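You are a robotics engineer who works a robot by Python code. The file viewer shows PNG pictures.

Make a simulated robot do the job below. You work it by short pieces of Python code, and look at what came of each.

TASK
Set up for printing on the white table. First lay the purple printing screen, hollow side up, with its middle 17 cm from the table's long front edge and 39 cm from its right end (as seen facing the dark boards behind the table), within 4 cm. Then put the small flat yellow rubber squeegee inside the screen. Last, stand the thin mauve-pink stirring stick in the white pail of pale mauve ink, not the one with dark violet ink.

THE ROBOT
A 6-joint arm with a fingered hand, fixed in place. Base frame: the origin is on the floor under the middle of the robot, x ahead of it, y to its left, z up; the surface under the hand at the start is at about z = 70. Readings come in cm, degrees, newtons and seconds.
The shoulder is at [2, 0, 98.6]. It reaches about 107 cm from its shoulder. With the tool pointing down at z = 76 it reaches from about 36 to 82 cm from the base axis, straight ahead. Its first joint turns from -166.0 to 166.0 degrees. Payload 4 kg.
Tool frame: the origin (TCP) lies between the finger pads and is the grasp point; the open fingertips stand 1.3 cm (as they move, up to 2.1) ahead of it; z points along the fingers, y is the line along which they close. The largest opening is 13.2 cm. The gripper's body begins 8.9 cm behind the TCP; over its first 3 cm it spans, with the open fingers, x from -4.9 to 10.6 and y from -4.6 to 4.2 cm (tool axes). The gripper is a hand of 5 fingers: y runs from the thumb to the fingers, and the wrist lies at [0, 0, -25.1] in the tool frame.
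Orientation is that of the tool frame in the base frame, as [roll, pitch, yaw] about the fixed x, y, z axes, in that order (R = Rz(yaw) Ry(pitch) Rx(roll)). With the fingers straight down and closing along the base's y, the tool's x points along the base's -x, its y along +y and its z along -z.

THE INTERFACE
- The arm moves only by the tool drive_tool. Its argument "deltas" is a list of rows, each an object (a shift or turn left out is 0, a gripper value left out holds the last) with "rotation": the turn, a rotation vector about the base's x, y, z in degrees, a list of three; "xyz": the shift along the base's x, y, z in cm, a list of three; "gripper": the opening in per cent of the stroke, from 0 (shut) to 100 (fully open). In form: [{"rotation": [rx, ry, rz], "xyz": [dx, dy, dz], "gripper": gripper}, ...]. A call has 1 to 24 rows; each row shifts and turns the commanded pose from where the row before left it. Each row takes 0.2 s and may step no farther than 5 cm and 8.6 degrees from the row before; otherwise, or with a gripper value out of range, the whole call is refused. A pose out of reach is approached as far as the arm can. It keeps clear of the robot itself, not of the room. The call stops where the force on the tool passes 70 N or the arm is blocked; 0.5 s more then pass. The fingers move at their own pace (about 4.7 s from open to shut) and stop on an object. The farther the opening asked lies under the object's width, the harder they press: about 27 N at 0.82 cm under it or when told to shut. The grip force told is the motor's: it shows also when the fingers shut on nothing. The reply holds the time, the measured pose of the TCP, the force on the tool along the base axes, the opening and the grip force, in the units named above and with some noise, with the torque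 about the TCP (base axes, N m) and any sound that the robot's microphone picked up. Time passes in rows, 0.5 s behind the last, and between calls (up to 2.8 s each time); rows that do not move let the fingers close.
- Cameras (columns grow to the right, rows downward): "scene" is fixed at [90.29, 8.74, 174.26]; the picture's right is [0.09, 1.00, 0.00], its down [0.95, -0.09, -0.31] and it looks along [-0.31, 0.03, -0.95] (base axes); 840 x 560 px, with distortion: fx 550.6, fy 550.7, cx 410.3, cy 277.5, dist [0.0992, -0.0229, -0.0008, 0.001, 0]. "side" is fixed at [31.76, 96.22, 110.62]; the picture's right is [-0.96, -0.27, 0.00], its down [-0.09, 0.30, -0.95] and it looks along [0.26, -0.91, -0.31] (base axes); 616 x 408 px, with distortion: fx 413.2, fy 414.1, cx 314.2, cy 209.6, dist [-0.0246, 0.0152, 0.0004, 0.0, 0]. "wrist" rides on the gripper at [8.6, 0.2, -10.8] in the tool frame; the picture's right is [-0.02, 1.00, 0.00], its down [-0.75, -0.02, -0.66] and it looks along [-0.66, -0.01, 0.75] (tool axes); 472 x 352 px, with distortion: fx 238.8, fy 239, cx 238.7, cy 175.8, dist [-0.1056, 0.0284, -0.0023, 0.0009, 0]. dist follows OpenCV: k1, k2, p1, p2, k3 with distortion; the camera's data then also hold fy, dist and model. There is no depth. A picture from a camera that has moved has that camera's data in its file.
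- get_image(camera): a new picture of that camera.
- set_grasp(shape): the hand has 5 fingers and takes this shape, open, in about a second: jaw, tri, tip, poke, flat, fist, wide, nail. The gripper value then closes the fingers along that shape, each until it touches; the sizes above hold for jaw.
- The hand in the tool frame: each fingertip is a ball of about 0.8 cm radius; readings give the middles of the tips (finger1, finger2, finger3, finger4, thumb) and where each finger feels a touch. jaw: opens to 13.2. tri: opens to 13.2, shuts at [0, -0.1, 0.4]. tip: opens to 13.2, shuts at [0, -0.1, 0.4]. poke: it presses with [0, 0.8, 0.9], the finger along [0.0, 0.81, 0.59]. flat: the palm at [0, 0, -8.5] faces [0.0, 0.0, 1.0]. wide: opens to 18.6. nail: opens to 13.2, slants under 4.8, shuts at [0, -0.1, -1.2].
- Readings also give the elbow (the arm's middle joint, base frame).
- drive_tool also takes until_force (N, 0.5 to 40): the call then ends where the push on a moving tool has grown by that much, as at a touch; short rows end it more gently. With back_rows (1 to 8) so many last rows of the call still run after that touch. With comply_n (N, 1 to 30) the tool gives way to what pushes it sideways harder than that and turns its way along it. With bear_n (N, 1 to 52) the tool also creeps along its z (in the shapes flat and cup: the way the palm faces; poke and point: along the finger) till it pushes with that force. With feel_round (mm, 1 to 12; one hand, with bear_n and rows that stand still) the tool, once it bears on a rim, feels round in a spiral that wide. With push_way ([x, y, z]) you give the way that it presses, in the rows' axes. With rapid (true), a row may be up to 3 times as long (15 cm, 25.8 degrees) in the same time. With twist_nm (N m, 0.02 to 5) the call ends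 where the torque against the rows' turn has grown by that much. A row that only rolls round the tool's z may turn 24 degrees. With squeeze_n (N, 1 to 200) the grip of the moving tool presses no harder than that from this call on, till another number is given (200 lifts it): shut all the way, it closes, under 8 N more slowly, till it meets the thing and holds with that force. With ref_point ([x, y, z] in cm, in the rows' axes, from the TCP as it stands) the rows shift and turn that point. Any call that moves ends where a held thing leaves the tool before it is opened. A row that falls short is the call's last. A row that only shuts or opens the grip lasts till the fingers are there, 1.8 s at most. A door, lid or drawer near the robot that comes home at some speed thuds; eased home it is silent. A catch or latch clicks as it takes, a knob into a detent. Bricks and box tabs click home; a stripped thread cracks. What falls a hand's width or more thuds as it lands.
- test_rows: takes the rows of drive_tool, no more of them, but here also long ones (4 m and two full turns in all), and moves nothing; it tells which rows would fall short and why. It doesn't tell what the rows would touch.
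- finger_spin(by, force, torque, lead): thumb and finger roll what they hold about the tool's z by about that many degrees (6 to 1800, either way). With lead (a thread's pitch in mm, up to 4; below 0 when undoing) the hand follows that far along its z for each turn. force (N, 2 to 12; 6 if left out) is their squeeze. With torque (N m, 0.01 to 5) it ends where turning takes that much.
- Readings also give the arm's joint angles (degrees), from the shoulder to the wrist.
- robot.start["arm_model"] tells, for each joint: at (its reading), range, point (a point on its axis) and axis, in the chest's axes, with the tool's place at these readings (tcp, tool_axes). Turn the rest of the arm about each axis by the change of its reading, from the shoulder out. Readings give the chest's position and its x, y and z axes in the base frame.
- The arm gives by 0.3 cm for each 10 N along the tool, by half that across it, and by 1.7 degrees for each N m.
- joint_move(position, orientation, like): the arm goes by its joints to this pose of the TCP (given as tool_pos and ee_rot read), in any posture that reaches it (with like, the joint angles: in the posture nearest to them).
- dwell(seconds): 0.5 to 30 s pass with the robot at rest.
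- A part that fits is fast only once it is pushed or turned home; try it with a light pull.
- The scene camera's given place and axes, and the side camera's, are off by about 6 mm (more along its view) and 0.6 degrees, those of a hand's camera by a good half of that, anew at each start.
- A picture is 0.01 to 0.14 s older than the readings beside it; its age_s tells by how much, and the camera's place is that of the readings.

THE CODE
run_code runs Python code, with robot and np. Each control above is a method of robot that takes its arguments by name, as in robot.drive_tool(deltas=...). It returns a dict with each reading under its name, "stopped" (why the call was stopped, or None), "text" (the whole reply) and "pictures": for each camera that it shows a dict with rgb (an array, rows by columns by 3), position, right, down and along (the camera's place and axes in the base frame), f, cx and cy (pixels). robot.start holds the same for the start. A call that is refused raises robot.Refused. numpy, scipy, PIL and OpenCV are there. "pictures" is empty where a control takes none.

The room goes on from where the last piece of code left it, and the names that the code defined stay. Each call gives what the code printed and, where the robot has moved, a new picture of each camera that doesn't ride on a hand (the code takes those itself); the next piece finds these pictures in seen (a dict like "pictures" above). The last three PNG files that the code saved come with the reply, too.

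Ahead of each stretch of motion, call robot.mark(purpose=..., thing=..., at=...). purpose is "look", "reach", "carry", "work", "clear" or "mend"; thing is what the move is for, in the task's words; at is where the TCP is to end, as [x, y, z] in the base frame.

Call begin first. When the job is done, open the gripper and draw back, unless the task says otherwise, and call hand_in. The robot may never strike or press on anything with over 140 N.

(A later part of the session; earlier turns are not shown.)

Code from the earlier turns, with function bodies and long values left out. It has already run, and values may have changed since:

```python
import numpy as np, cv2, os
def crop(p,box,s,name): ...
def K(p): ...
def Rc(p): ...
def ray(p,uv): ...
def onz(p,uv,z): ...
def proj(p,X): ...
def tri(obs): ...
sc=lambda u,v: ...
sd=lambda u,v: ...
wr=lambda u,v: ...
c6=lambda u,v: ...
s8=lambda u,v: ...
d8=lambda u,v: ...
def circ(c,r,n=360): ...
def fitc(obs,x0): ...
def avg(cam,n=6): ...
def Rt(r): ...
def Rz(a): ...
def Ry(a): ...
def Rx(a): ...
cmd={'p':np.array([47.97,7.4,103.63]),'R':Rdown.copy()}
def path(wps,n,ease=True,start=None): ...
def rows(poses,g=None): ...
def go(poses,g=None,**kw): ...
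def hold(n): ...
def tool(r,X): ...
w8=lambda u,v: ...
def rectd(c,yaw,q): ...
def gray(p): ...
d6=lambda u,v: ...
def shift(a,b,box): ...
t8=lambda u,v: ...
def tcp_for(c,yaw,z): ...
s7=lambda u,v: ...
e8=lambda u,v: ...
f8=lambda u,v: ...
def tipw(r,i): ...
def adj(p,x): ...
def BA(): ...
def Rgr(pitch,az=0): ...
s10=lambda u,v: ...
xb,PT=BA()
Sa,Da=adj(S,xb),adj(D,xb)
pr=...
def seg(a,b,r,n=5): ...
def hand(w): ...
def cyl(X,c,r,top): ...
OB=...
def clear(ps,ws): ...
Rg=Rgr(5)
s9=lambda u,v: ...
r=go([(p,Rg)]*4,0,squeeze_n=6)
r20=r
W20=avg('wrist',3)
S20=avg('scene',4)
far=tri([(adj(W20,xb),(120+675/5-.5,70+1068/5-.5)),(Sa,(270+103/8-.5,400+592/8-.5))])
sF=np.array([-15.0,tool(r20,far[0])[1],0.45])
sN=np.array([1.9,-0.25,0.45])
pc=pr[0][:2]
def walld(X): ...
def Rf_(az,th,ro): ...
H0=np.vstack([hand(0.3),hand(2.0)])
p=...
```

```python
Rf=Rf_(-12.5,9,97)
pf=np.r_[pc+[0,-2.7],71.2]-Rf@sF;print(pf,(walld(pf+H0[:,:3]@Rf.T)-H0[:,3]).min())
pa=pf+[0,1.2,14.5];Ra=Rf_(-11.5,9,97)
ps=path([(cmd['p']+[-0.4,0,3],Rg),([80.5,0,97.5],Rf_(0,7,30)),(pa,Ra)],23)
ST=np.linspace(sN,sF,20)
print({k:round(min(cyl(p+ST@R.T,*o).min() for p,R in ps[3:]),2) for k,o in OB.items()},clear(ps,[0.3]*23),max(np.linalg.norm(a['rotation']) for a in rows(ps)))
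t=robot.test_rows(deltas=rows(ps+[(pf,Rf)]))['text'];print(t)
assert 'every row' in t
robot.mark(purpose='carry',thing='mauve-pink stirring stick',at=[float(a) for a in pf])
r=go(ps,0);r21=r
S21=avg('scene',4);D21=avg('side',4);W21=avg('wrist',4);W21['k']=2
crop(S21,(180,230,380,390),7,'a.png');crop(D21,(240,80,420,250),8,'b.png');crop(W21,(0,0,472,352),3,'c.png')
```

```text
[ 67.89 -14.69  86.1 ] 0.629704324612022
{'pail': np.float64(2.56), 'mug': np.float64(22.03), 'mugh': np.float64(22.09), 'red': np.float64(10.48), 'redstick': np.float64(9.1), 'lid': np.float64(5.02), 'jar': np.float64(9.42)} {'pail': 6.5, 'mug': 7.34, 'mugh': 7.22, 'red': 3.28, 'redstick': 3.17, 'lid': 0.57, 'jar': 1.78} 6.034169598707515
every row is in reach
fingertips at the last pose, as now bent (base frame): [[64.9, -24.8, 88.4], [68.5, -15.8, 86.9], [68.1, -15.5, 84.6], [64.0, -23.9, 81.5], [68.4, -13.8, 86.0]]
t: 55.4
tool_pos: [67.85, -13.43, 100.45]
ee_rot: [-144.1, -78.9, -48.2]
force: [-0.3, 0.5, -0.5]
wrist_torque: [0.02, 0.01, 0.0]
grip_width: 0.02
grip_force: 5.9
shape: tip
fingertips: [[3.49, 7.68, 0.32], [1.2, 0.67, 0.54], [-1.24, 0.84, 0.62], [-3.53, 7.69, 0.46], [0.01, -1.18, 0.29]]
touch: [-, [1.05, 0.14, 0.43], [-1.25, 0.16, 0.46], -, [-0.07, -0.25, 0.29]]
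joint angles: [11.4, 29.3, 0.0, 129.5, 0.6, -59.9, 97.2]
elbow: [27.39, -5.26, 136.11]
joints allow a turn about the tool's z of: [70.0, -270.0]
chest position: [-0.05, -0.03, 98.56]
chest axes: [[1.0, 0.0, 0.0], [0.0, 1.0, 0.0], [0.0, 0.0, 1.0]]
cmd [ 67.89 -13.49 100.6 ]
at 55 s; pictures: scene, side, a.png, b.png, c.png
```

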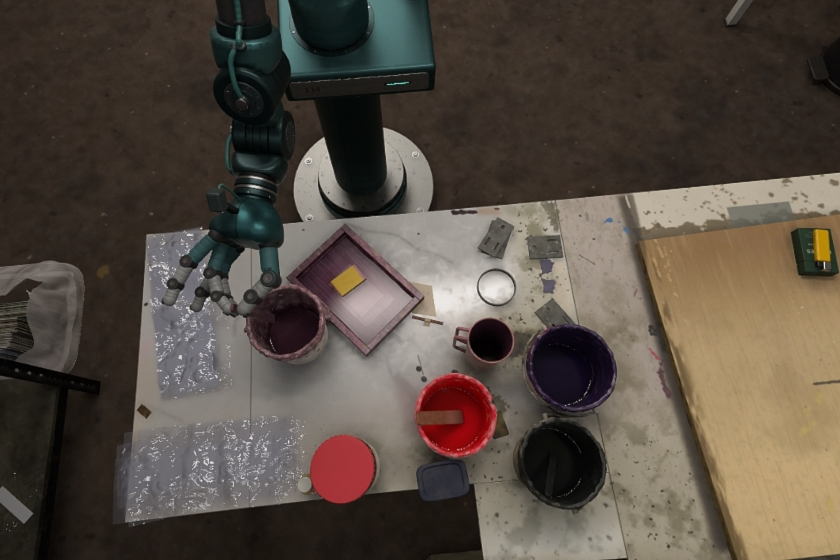

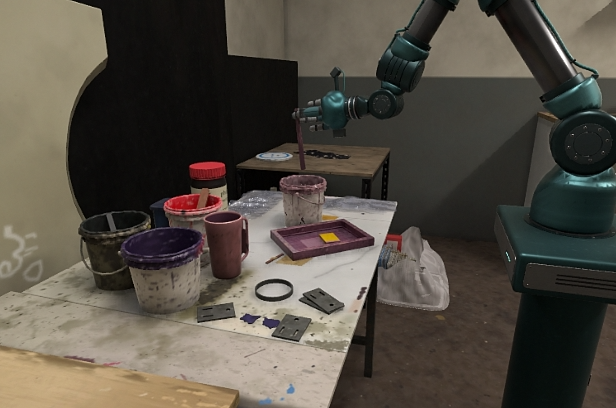

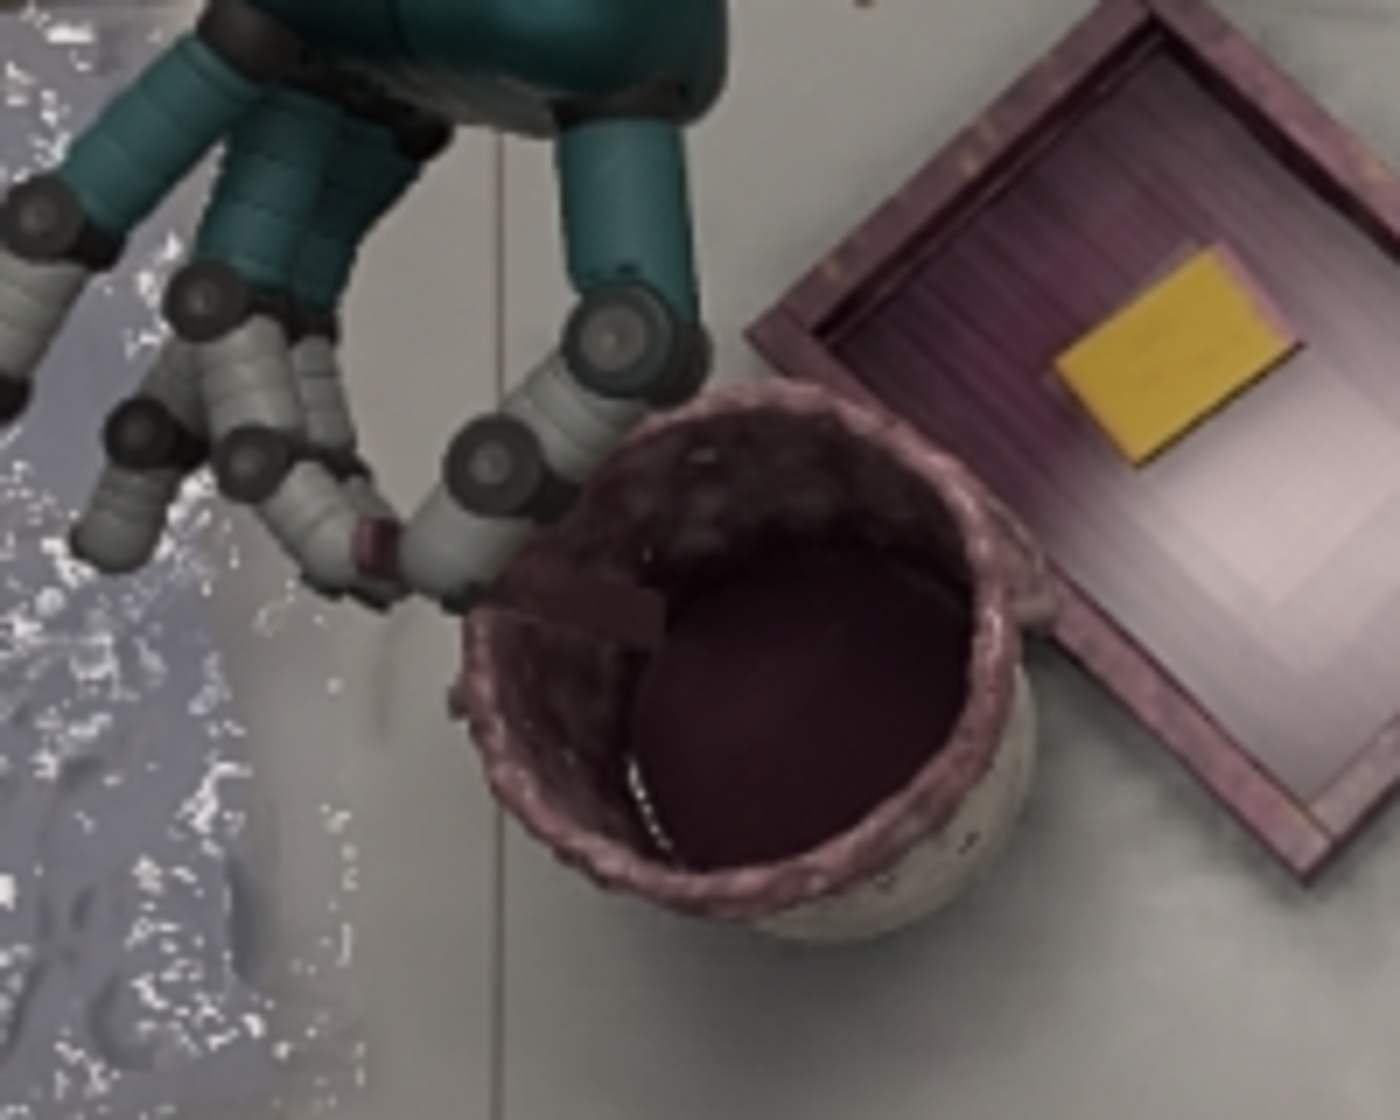

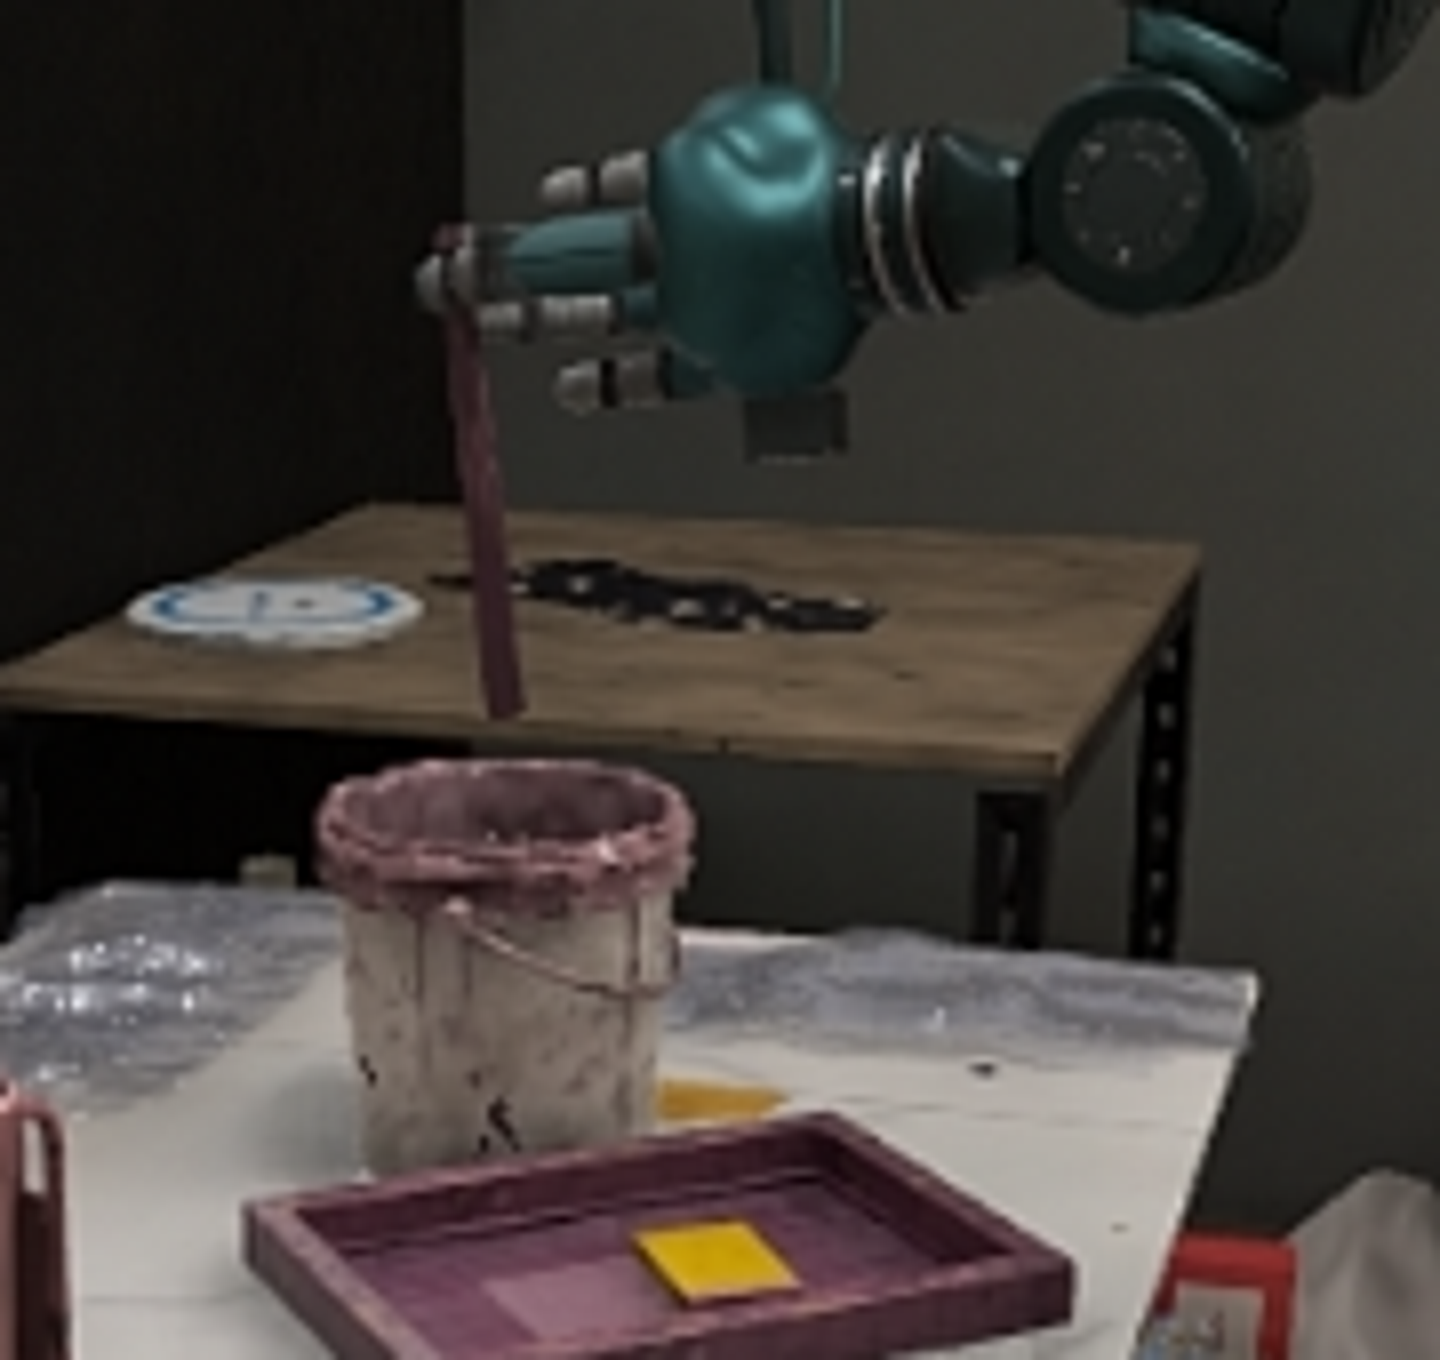

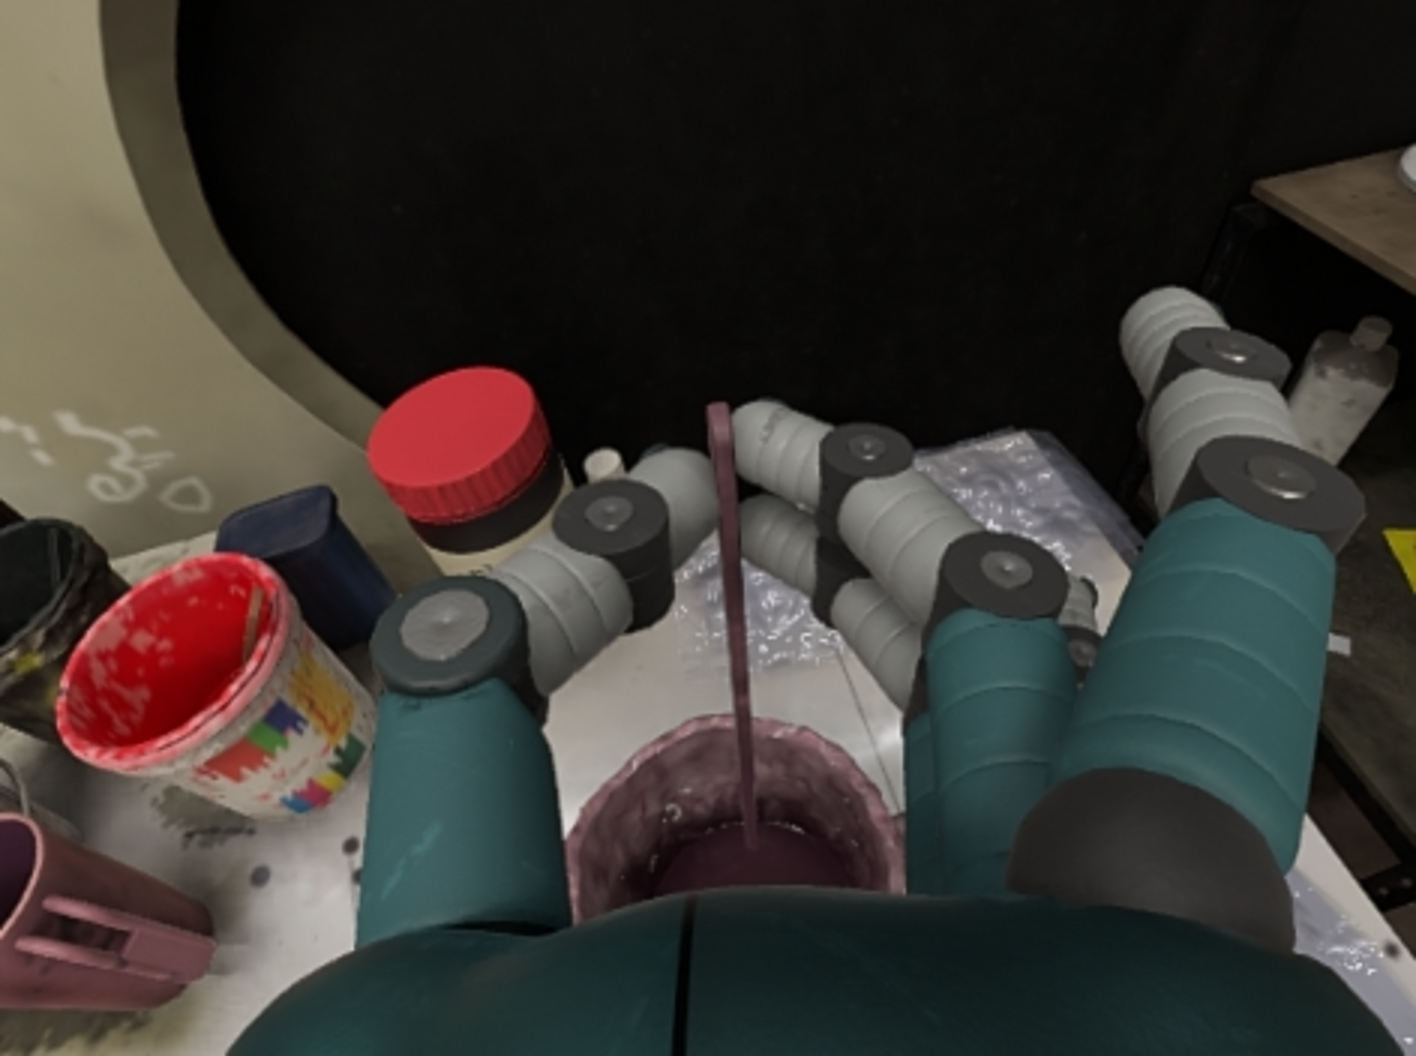

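```python
ft=tri([(Sa,(180+662/7-.5,230+622/7-.5)),(Da,(240+508/8-.5,80+717/8-.5)),(adj(W21,xb),wr(751,845))]);print(ft,tool(r21,ft[0]))
sF=tool(r21,ft[0]);sN=np.array([1.9,-0.15,0.45])
Rf=Rf_(-12.5,9,96)
ex=[]
for f in ([(-3.5,2.6,-9.3),(-3.5,5.6,-4.8),(-3.5,7.7,.4)],[(-3.5,2.6,-9.3),(-3.5,5.0,-4.5),(-3.5,6.2,.9)]):
    for a,b,rr in zip(f,f[1:],(1.1,1.0)):ex+=seg(a,b,rr)
H1=np.vstack([H0,ex])
pf=np.r_[pc+[-0.1,-2.5],71.2]-Rf@sF
cc=walld(pf+H1[:,:3]@Rf.T)-H1[:,3];gap=walld(pf+np.linspace(sN,sF,30)@Rf.T).min();print(pf,cc.min(),H1[cc.argmin()],gap)
assert cc.min()>0.4 and gap>0.9
off=cmd['p']-np.array(r21['tool_pos']);print(off)
r=go(path([(pf+off+[0,0.1,3.6],Rf)],9),0);r22=r
S22=avg('scene',3);D22=avg('side',3);W22=avg('wrist',3)
crop(S22,(180,230,380,390),7,'a.png');crop(D22,(240,110,420,260),8,'b.png');crop(W22,(0,0,472,352),3,'c.png')
```

```text
(array([ 66.09, -12.04,  85.56]), [0.11, 0.08, 0.15]) [-15.03   0.72   0.34]
[ 67.71 -14.69  86.09] 0.5801546767465267 [-3.5  4.4 -5.7  1.1] 1.7819550215735083
[ 0.04 -0.06  0.15]
t: 57.6
tool_pos: [67.62, -14.76, 89.73]
ee_rot: [-146.4, -79.2, -46.9]
force: [0.2, -1.1, -0.1]
wrist_torque: [-0.04, 0.03, 0.0]
grip_width: 0.03
grip_force: 5.7
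shape: tip
fingertips: [[3.49, 7.68, 0.32], [1.2, 0.67, 0.54], [-1.24, 0.84, 0.62], [-3.53, 7.69, 0.46], [0.01, -1.18, 0.29]]
touch: [-, [1.13, 0.12, 0.39], [-1.13, 0.21, 0.51], -, [-0.04, -0.32, 0.3]]
joint angles: [11.9, 43.8, 0.0, 129.5, 3.3, -74.3, 99.4]
elbow: [35.68, -7.26, 128.71]
joints allow a turn about the tool's z of: [90.0, -280.0]
chest position: [-0.05, -0.03, 98.56]
chest axes: [[1.0, 0.0, 0.0], [0.0, 1.0, 0.0], [0.0, 0.0, 1.0]]
cmd [ 67.75 -14.66  89.84]
at 58 s; pictures: scene, side, a.png, b.png, c.png
```

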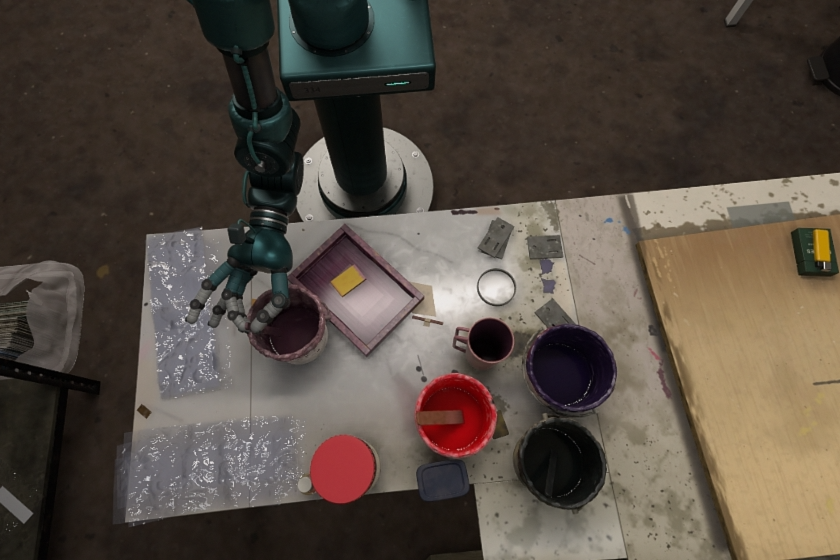

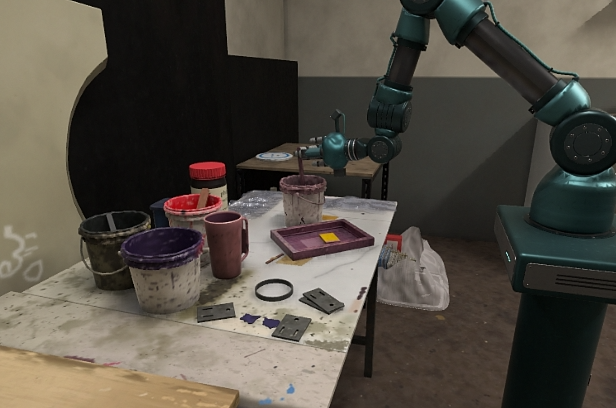

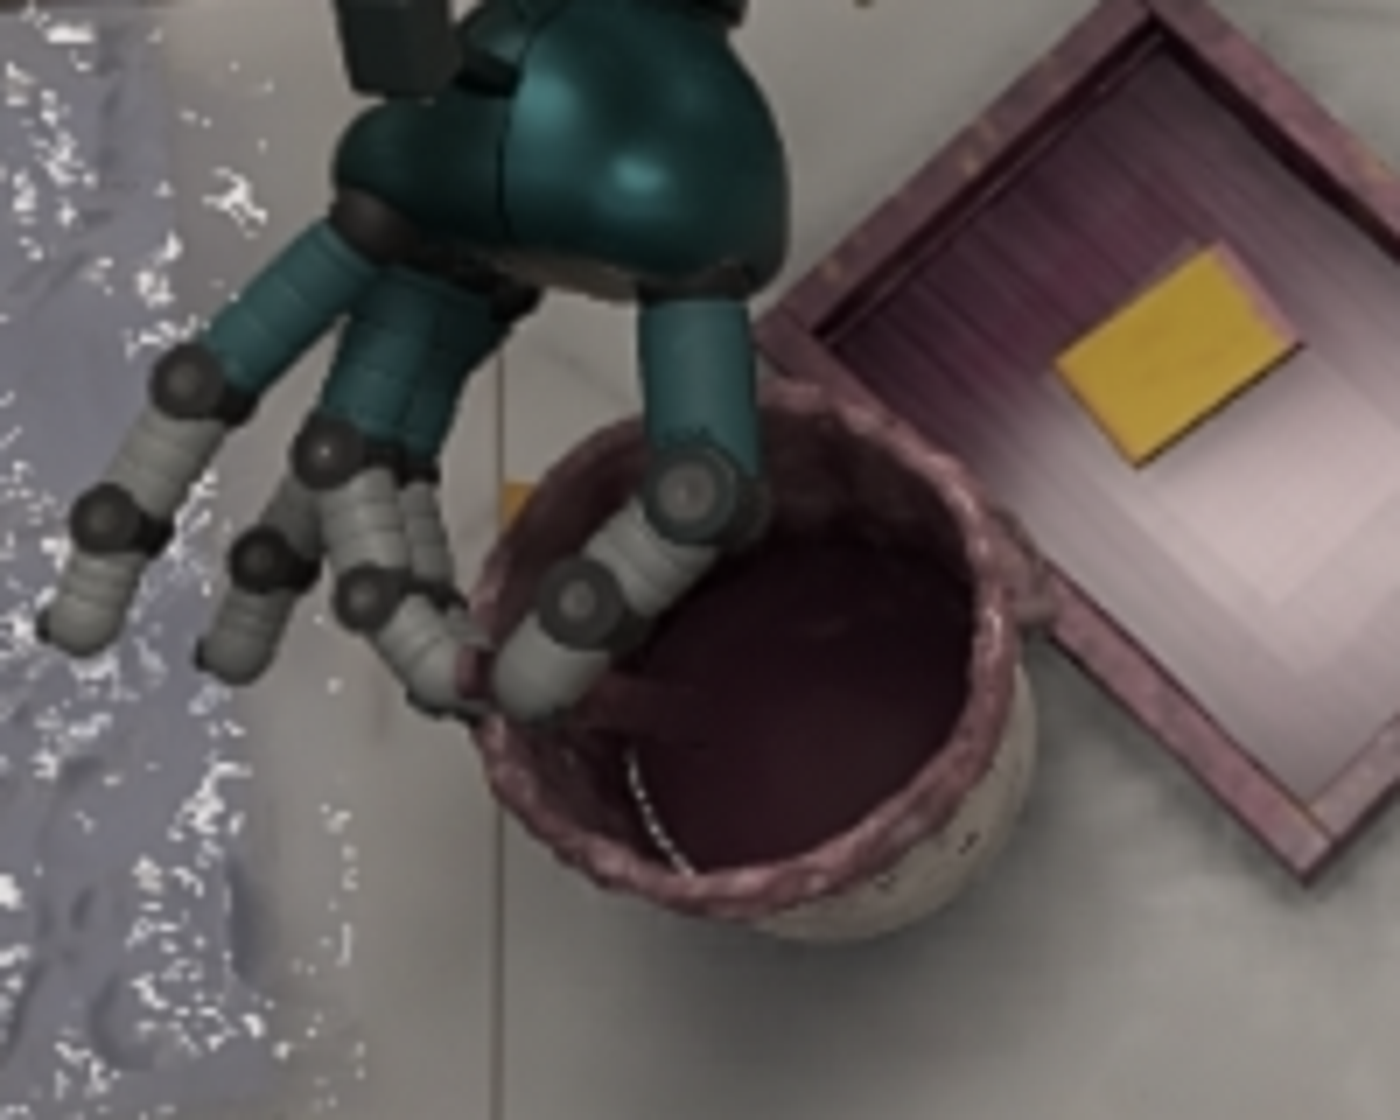

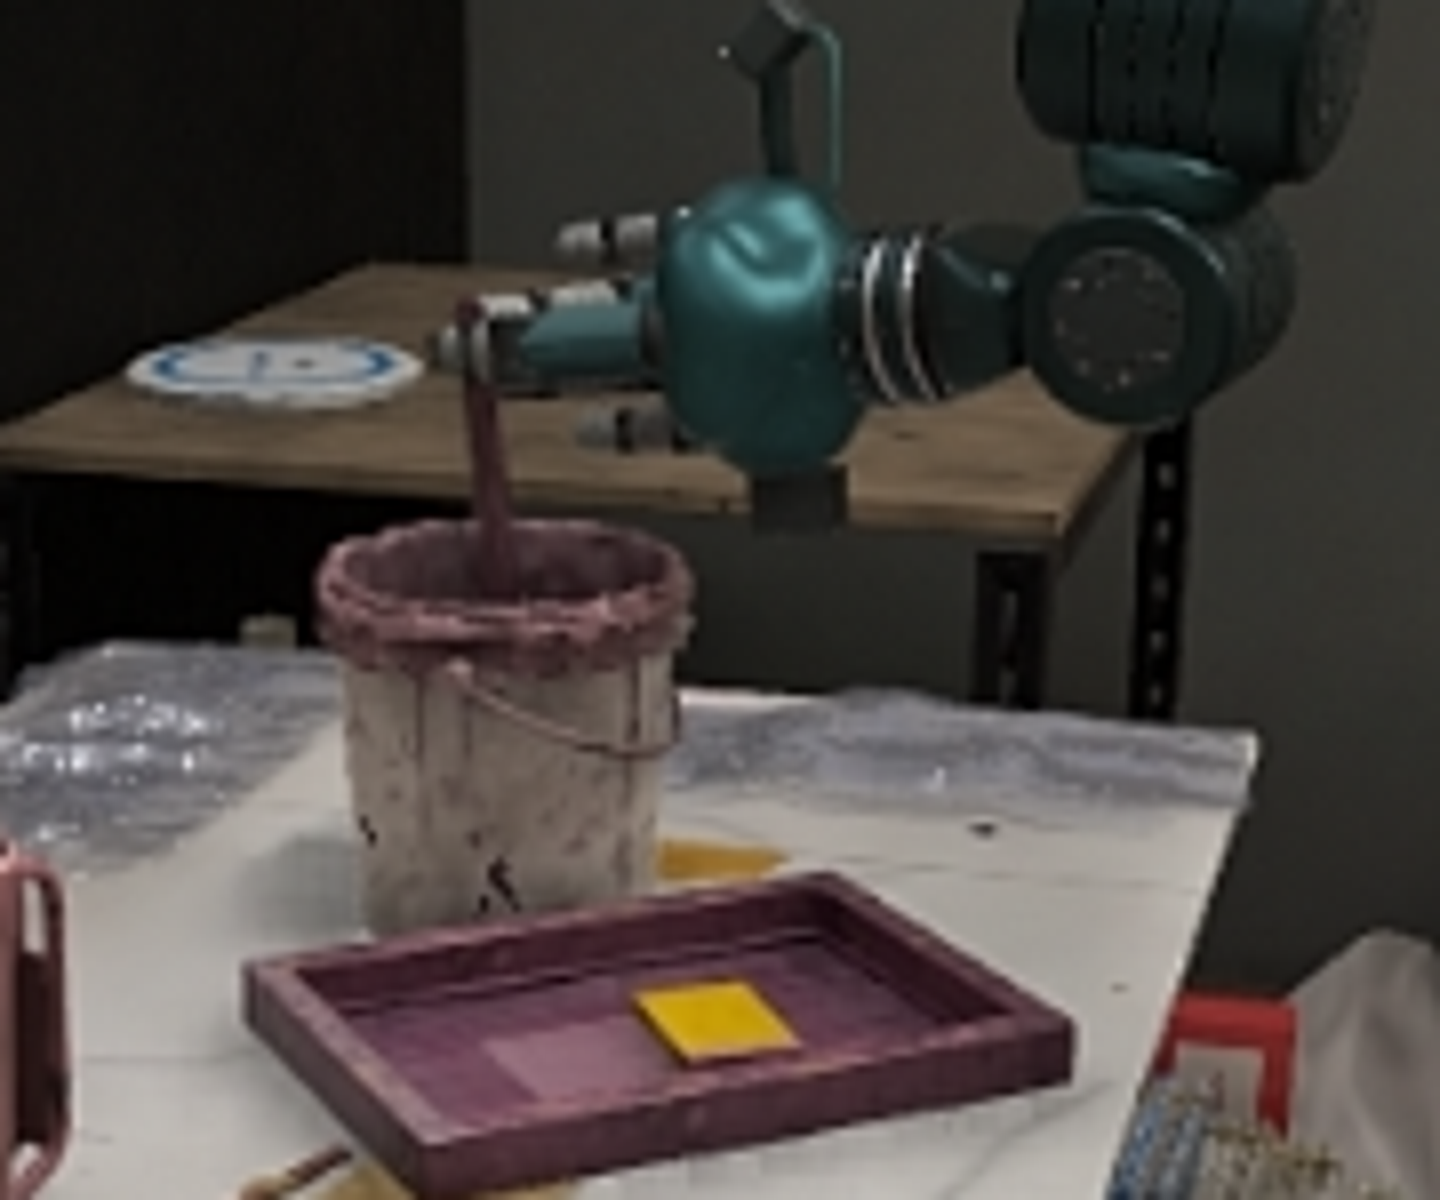

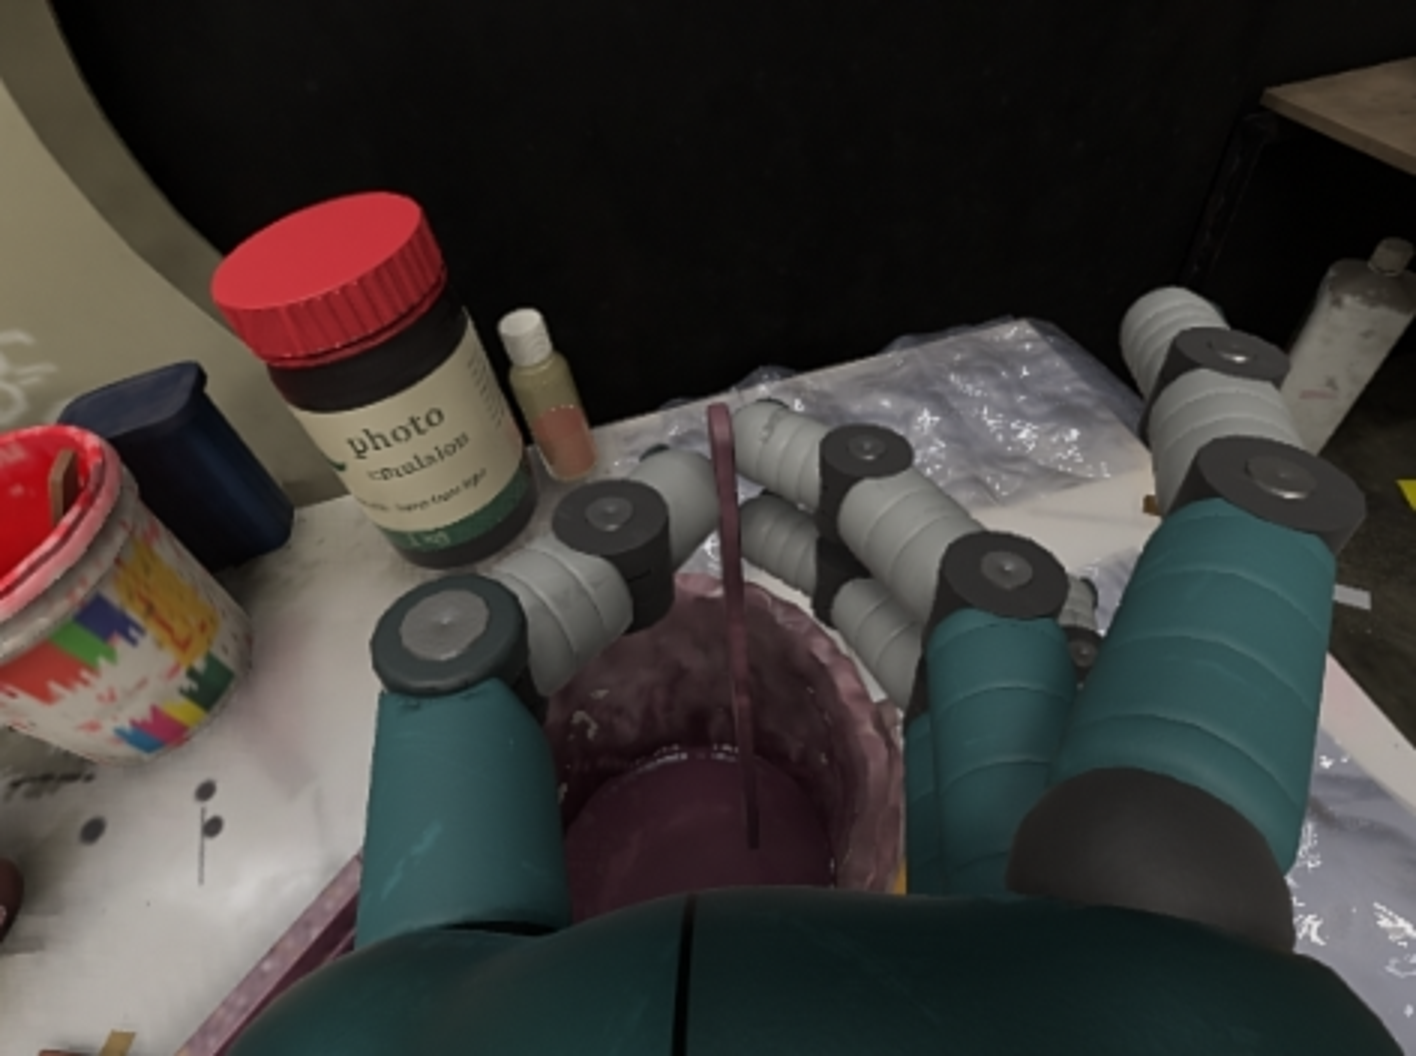

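```python
r=go(path([(pf+off+[0,0,-0.2],Rf)],9),0,until_force=2);r23=r
S23=avg('scene',3);D23=avg('side',3);W23=avg('wrist',3)
crop(S23,(180,230,380,390),7,'a.png');crop(D23,(240,110,420,260),8,'b.png');crop(W23,(0,0,472,352),3,'c.png')
```

```text
t: 59.8
tool_pos: [67.77, -14.75, 85.87]
ee_rot: [-146.6, -79.1, -46.7]
force: [0.0, 0.3, 0.6]
wrist_torque: [0.03, -0.02, 0.01]
grip_width: 0.03
grip_force: 6.0
shape: tip
fingertips: [[3.49, 7.68, 0.32], [1.2, 0.67, 0.54], [-1.24, 0.84, 0.62], [-3.53, 7.69, 0.46], [0.01, -1.18, 0.29]]
touch: [-, [1.05, 0.12, 0.41], [-1.29, 0.18, 0.39], -, [-0.01, -0.33, 0.23]]
joint angles: [11.4, 49.0, 0.0, 128.5, 6.6, -78.4, 102.7]
elbow: [38.37, -7.18, 125.53]
joints allow a turn about the tool's z of: [140.0, -330.0]
chest position: [-0.05, -0.03, 98.56]
chest axes: [[1.0, 0.0, 0.0], [0.0, 1.0, 0.0], [0.0, 0.0, 1.0]]
cmd [ 67.75 -14.76  86.04]
at 60 s; pictures: scene, side, a.png, b.png, c.png
```

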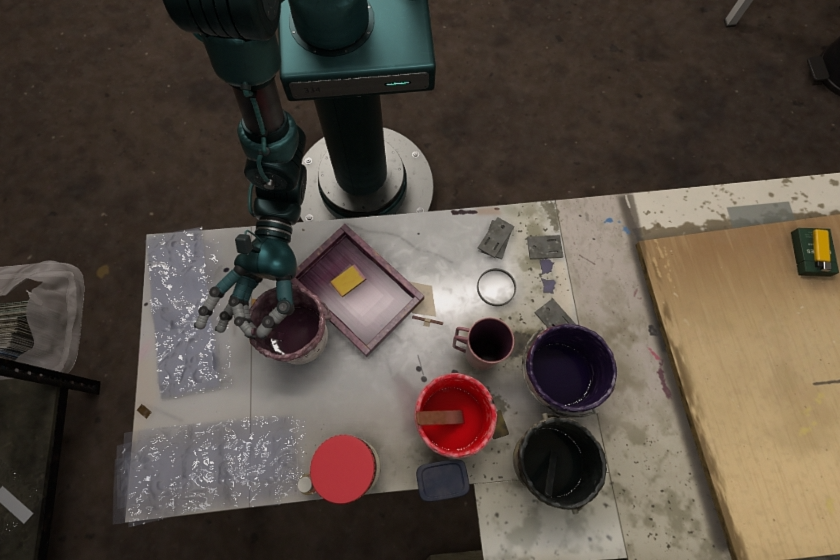

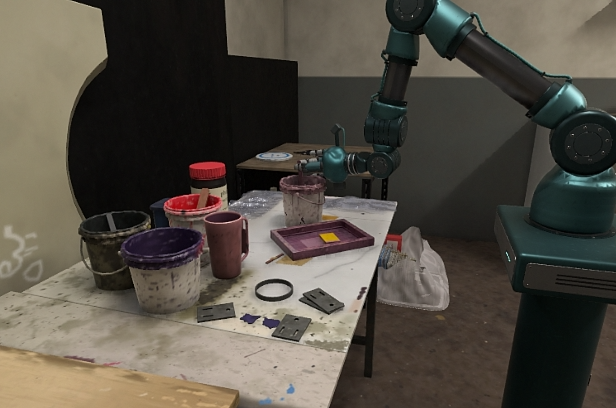

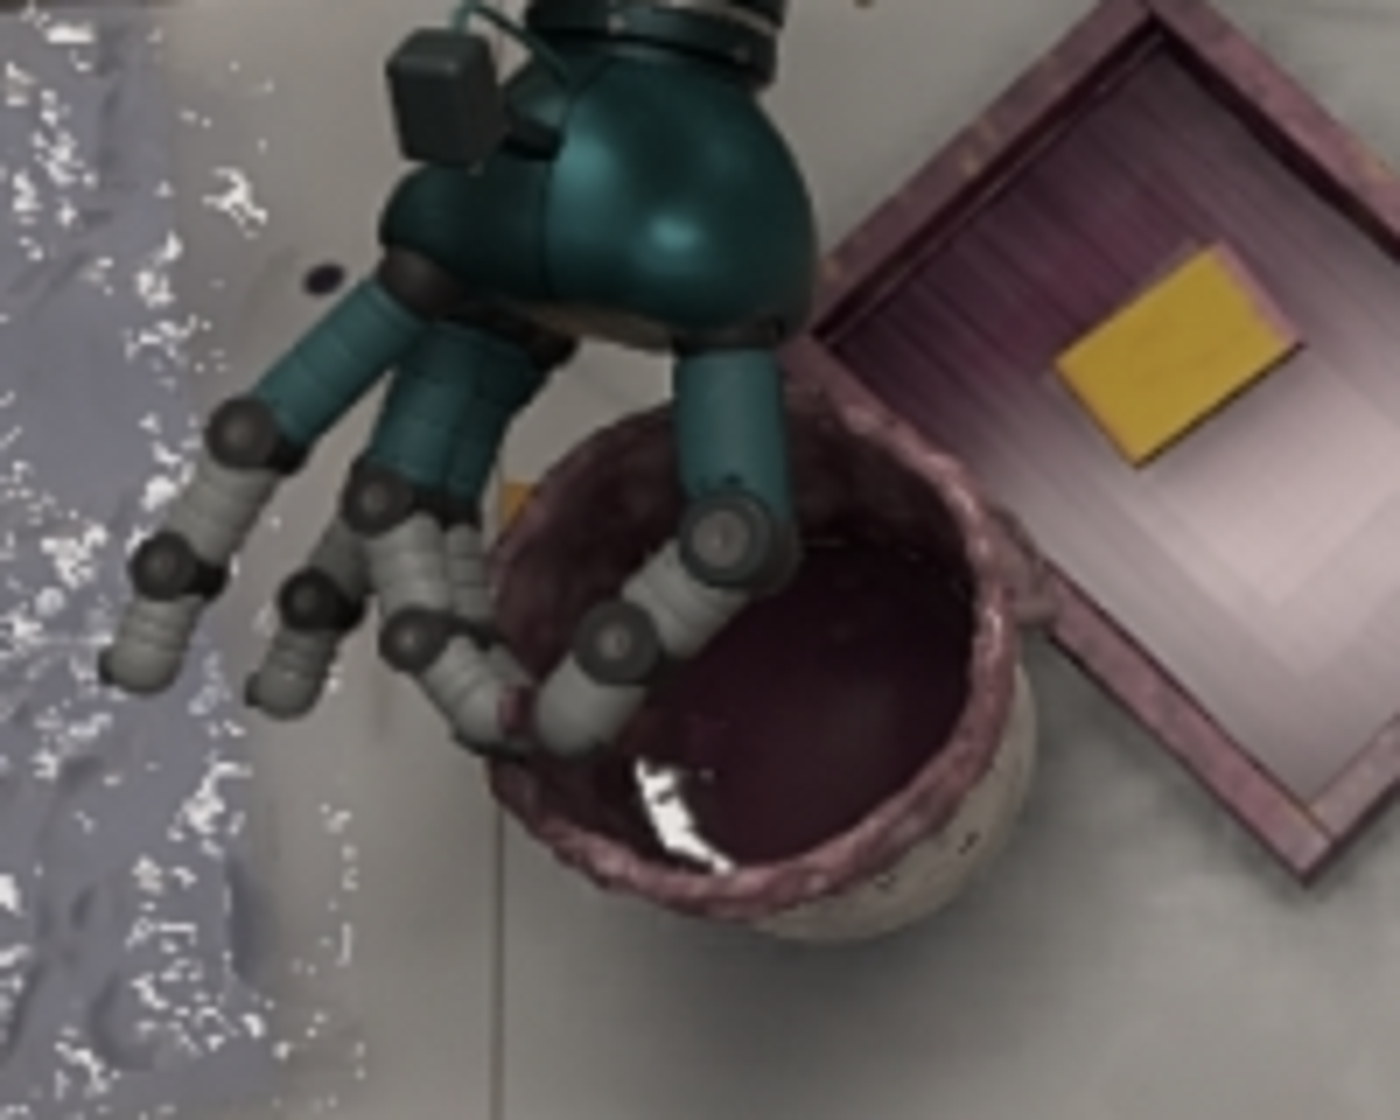

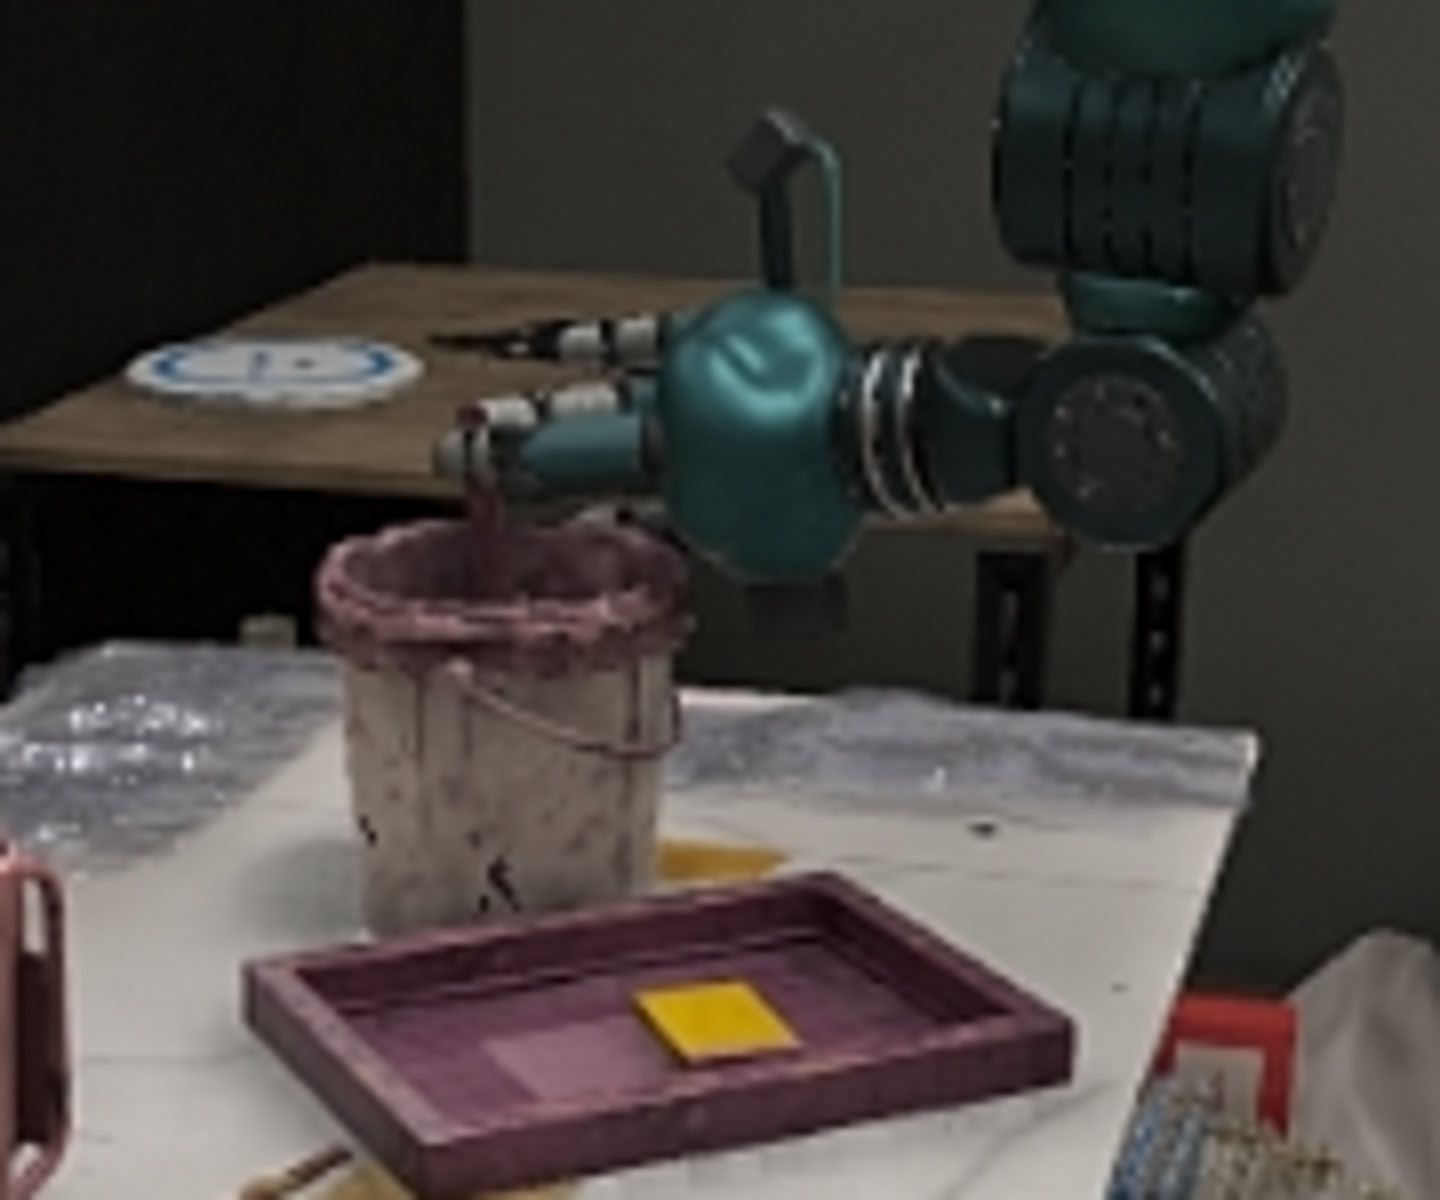

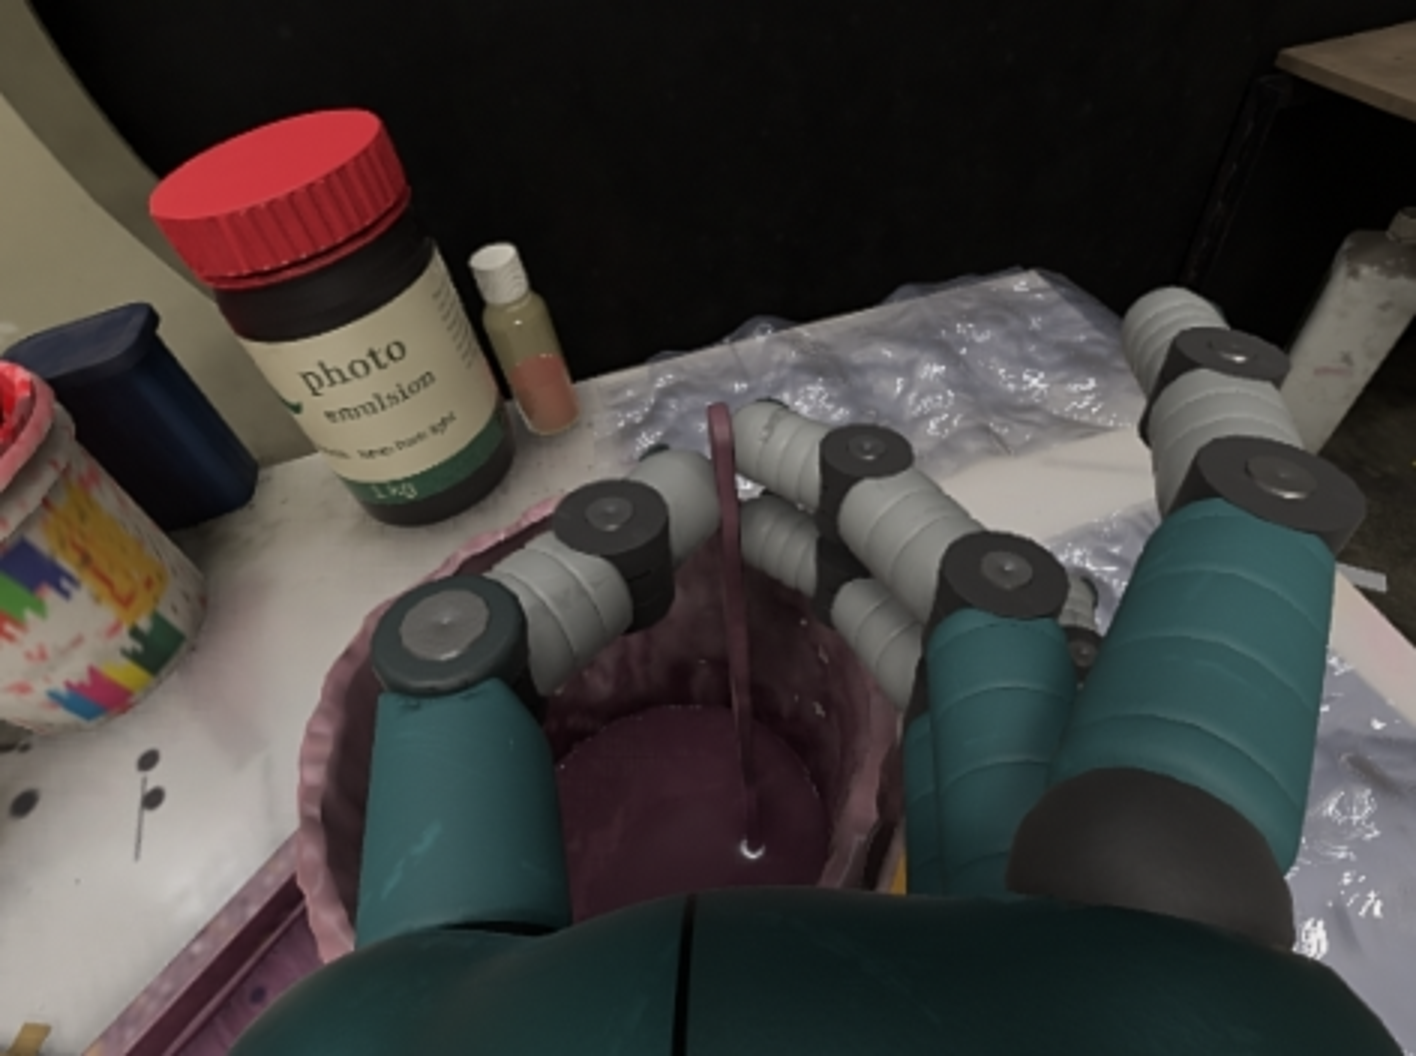

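```python
p=cmd['p'].copy()
Re=Rf_(-12.5,20,96)
ps=hold(2)+path([(p+[-0.5,0.1,5.5],Rf),([61,-13.2,102],Re)],16)
t=robot.test_rows(deltas=rows(ps))['text'];print(t);assert 'every row' in t
robot.mark(purpose='clear',thing='mauve-pink stirring stick',at=[61,-13.2,102])
r=go(ps,[28]*2+[100]*16);r24=r
S24=avg('scene',6);D24=avg('side',6);W24=avg('wrist',3);W24['k']=2
crop(S24,(230,205,450,385),7,'a.png');crop(D24,(240,110,420,280),8,'b.png');crop(W24,(0,0,472,352),3,'c.png')
```

```text
every row is in reach
fingertips at the last pose, as now bent (base frame): [[60.4, -21.3, 104.3], [61.7, -14.2, 102.7], [61.0, -13.9, 100.4], [58.3, -20.1, 97.7], [61.6, -12.2, 101.9]]
t: 65.0
tool_pos: [60.99, -13.25, 101.9]
ee_rot: [-165.0, -69.3, -28.9]
force: [0.0, -0.2, 0.7]
wrist_torque: [-0.02, 0.01, 0.02]
grip_width: 13.12
grip_force: 0.0
shape: tip
fingertips: [[3.58, 10.2, -1.24], [1.19, 7.42, 0.46], [-1.24, 7.33, 0.54], [-3.54, 10.32, -1.3], [-0.04, -7.6, 0.39]]
joint angles: [12.3, 17.5, 0.0, 136.4, 0.9, -43.9, 96.4]
elbow: [19.43, -3.58, 140.71]
joints allow a turn about the tool's z of: [70.0, -270.0]
chest position: [-0.05, -0.03, 98.56]
chest axes: [[1.0, 0.0, 0.0], [0.0, 1.0, 0.0], [0.0, 0.0, 1.0]]
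cmd [ 61.  -13.2 102. ]
at 67 s; pictures: scene, side, a.png, b.png, c.png
```

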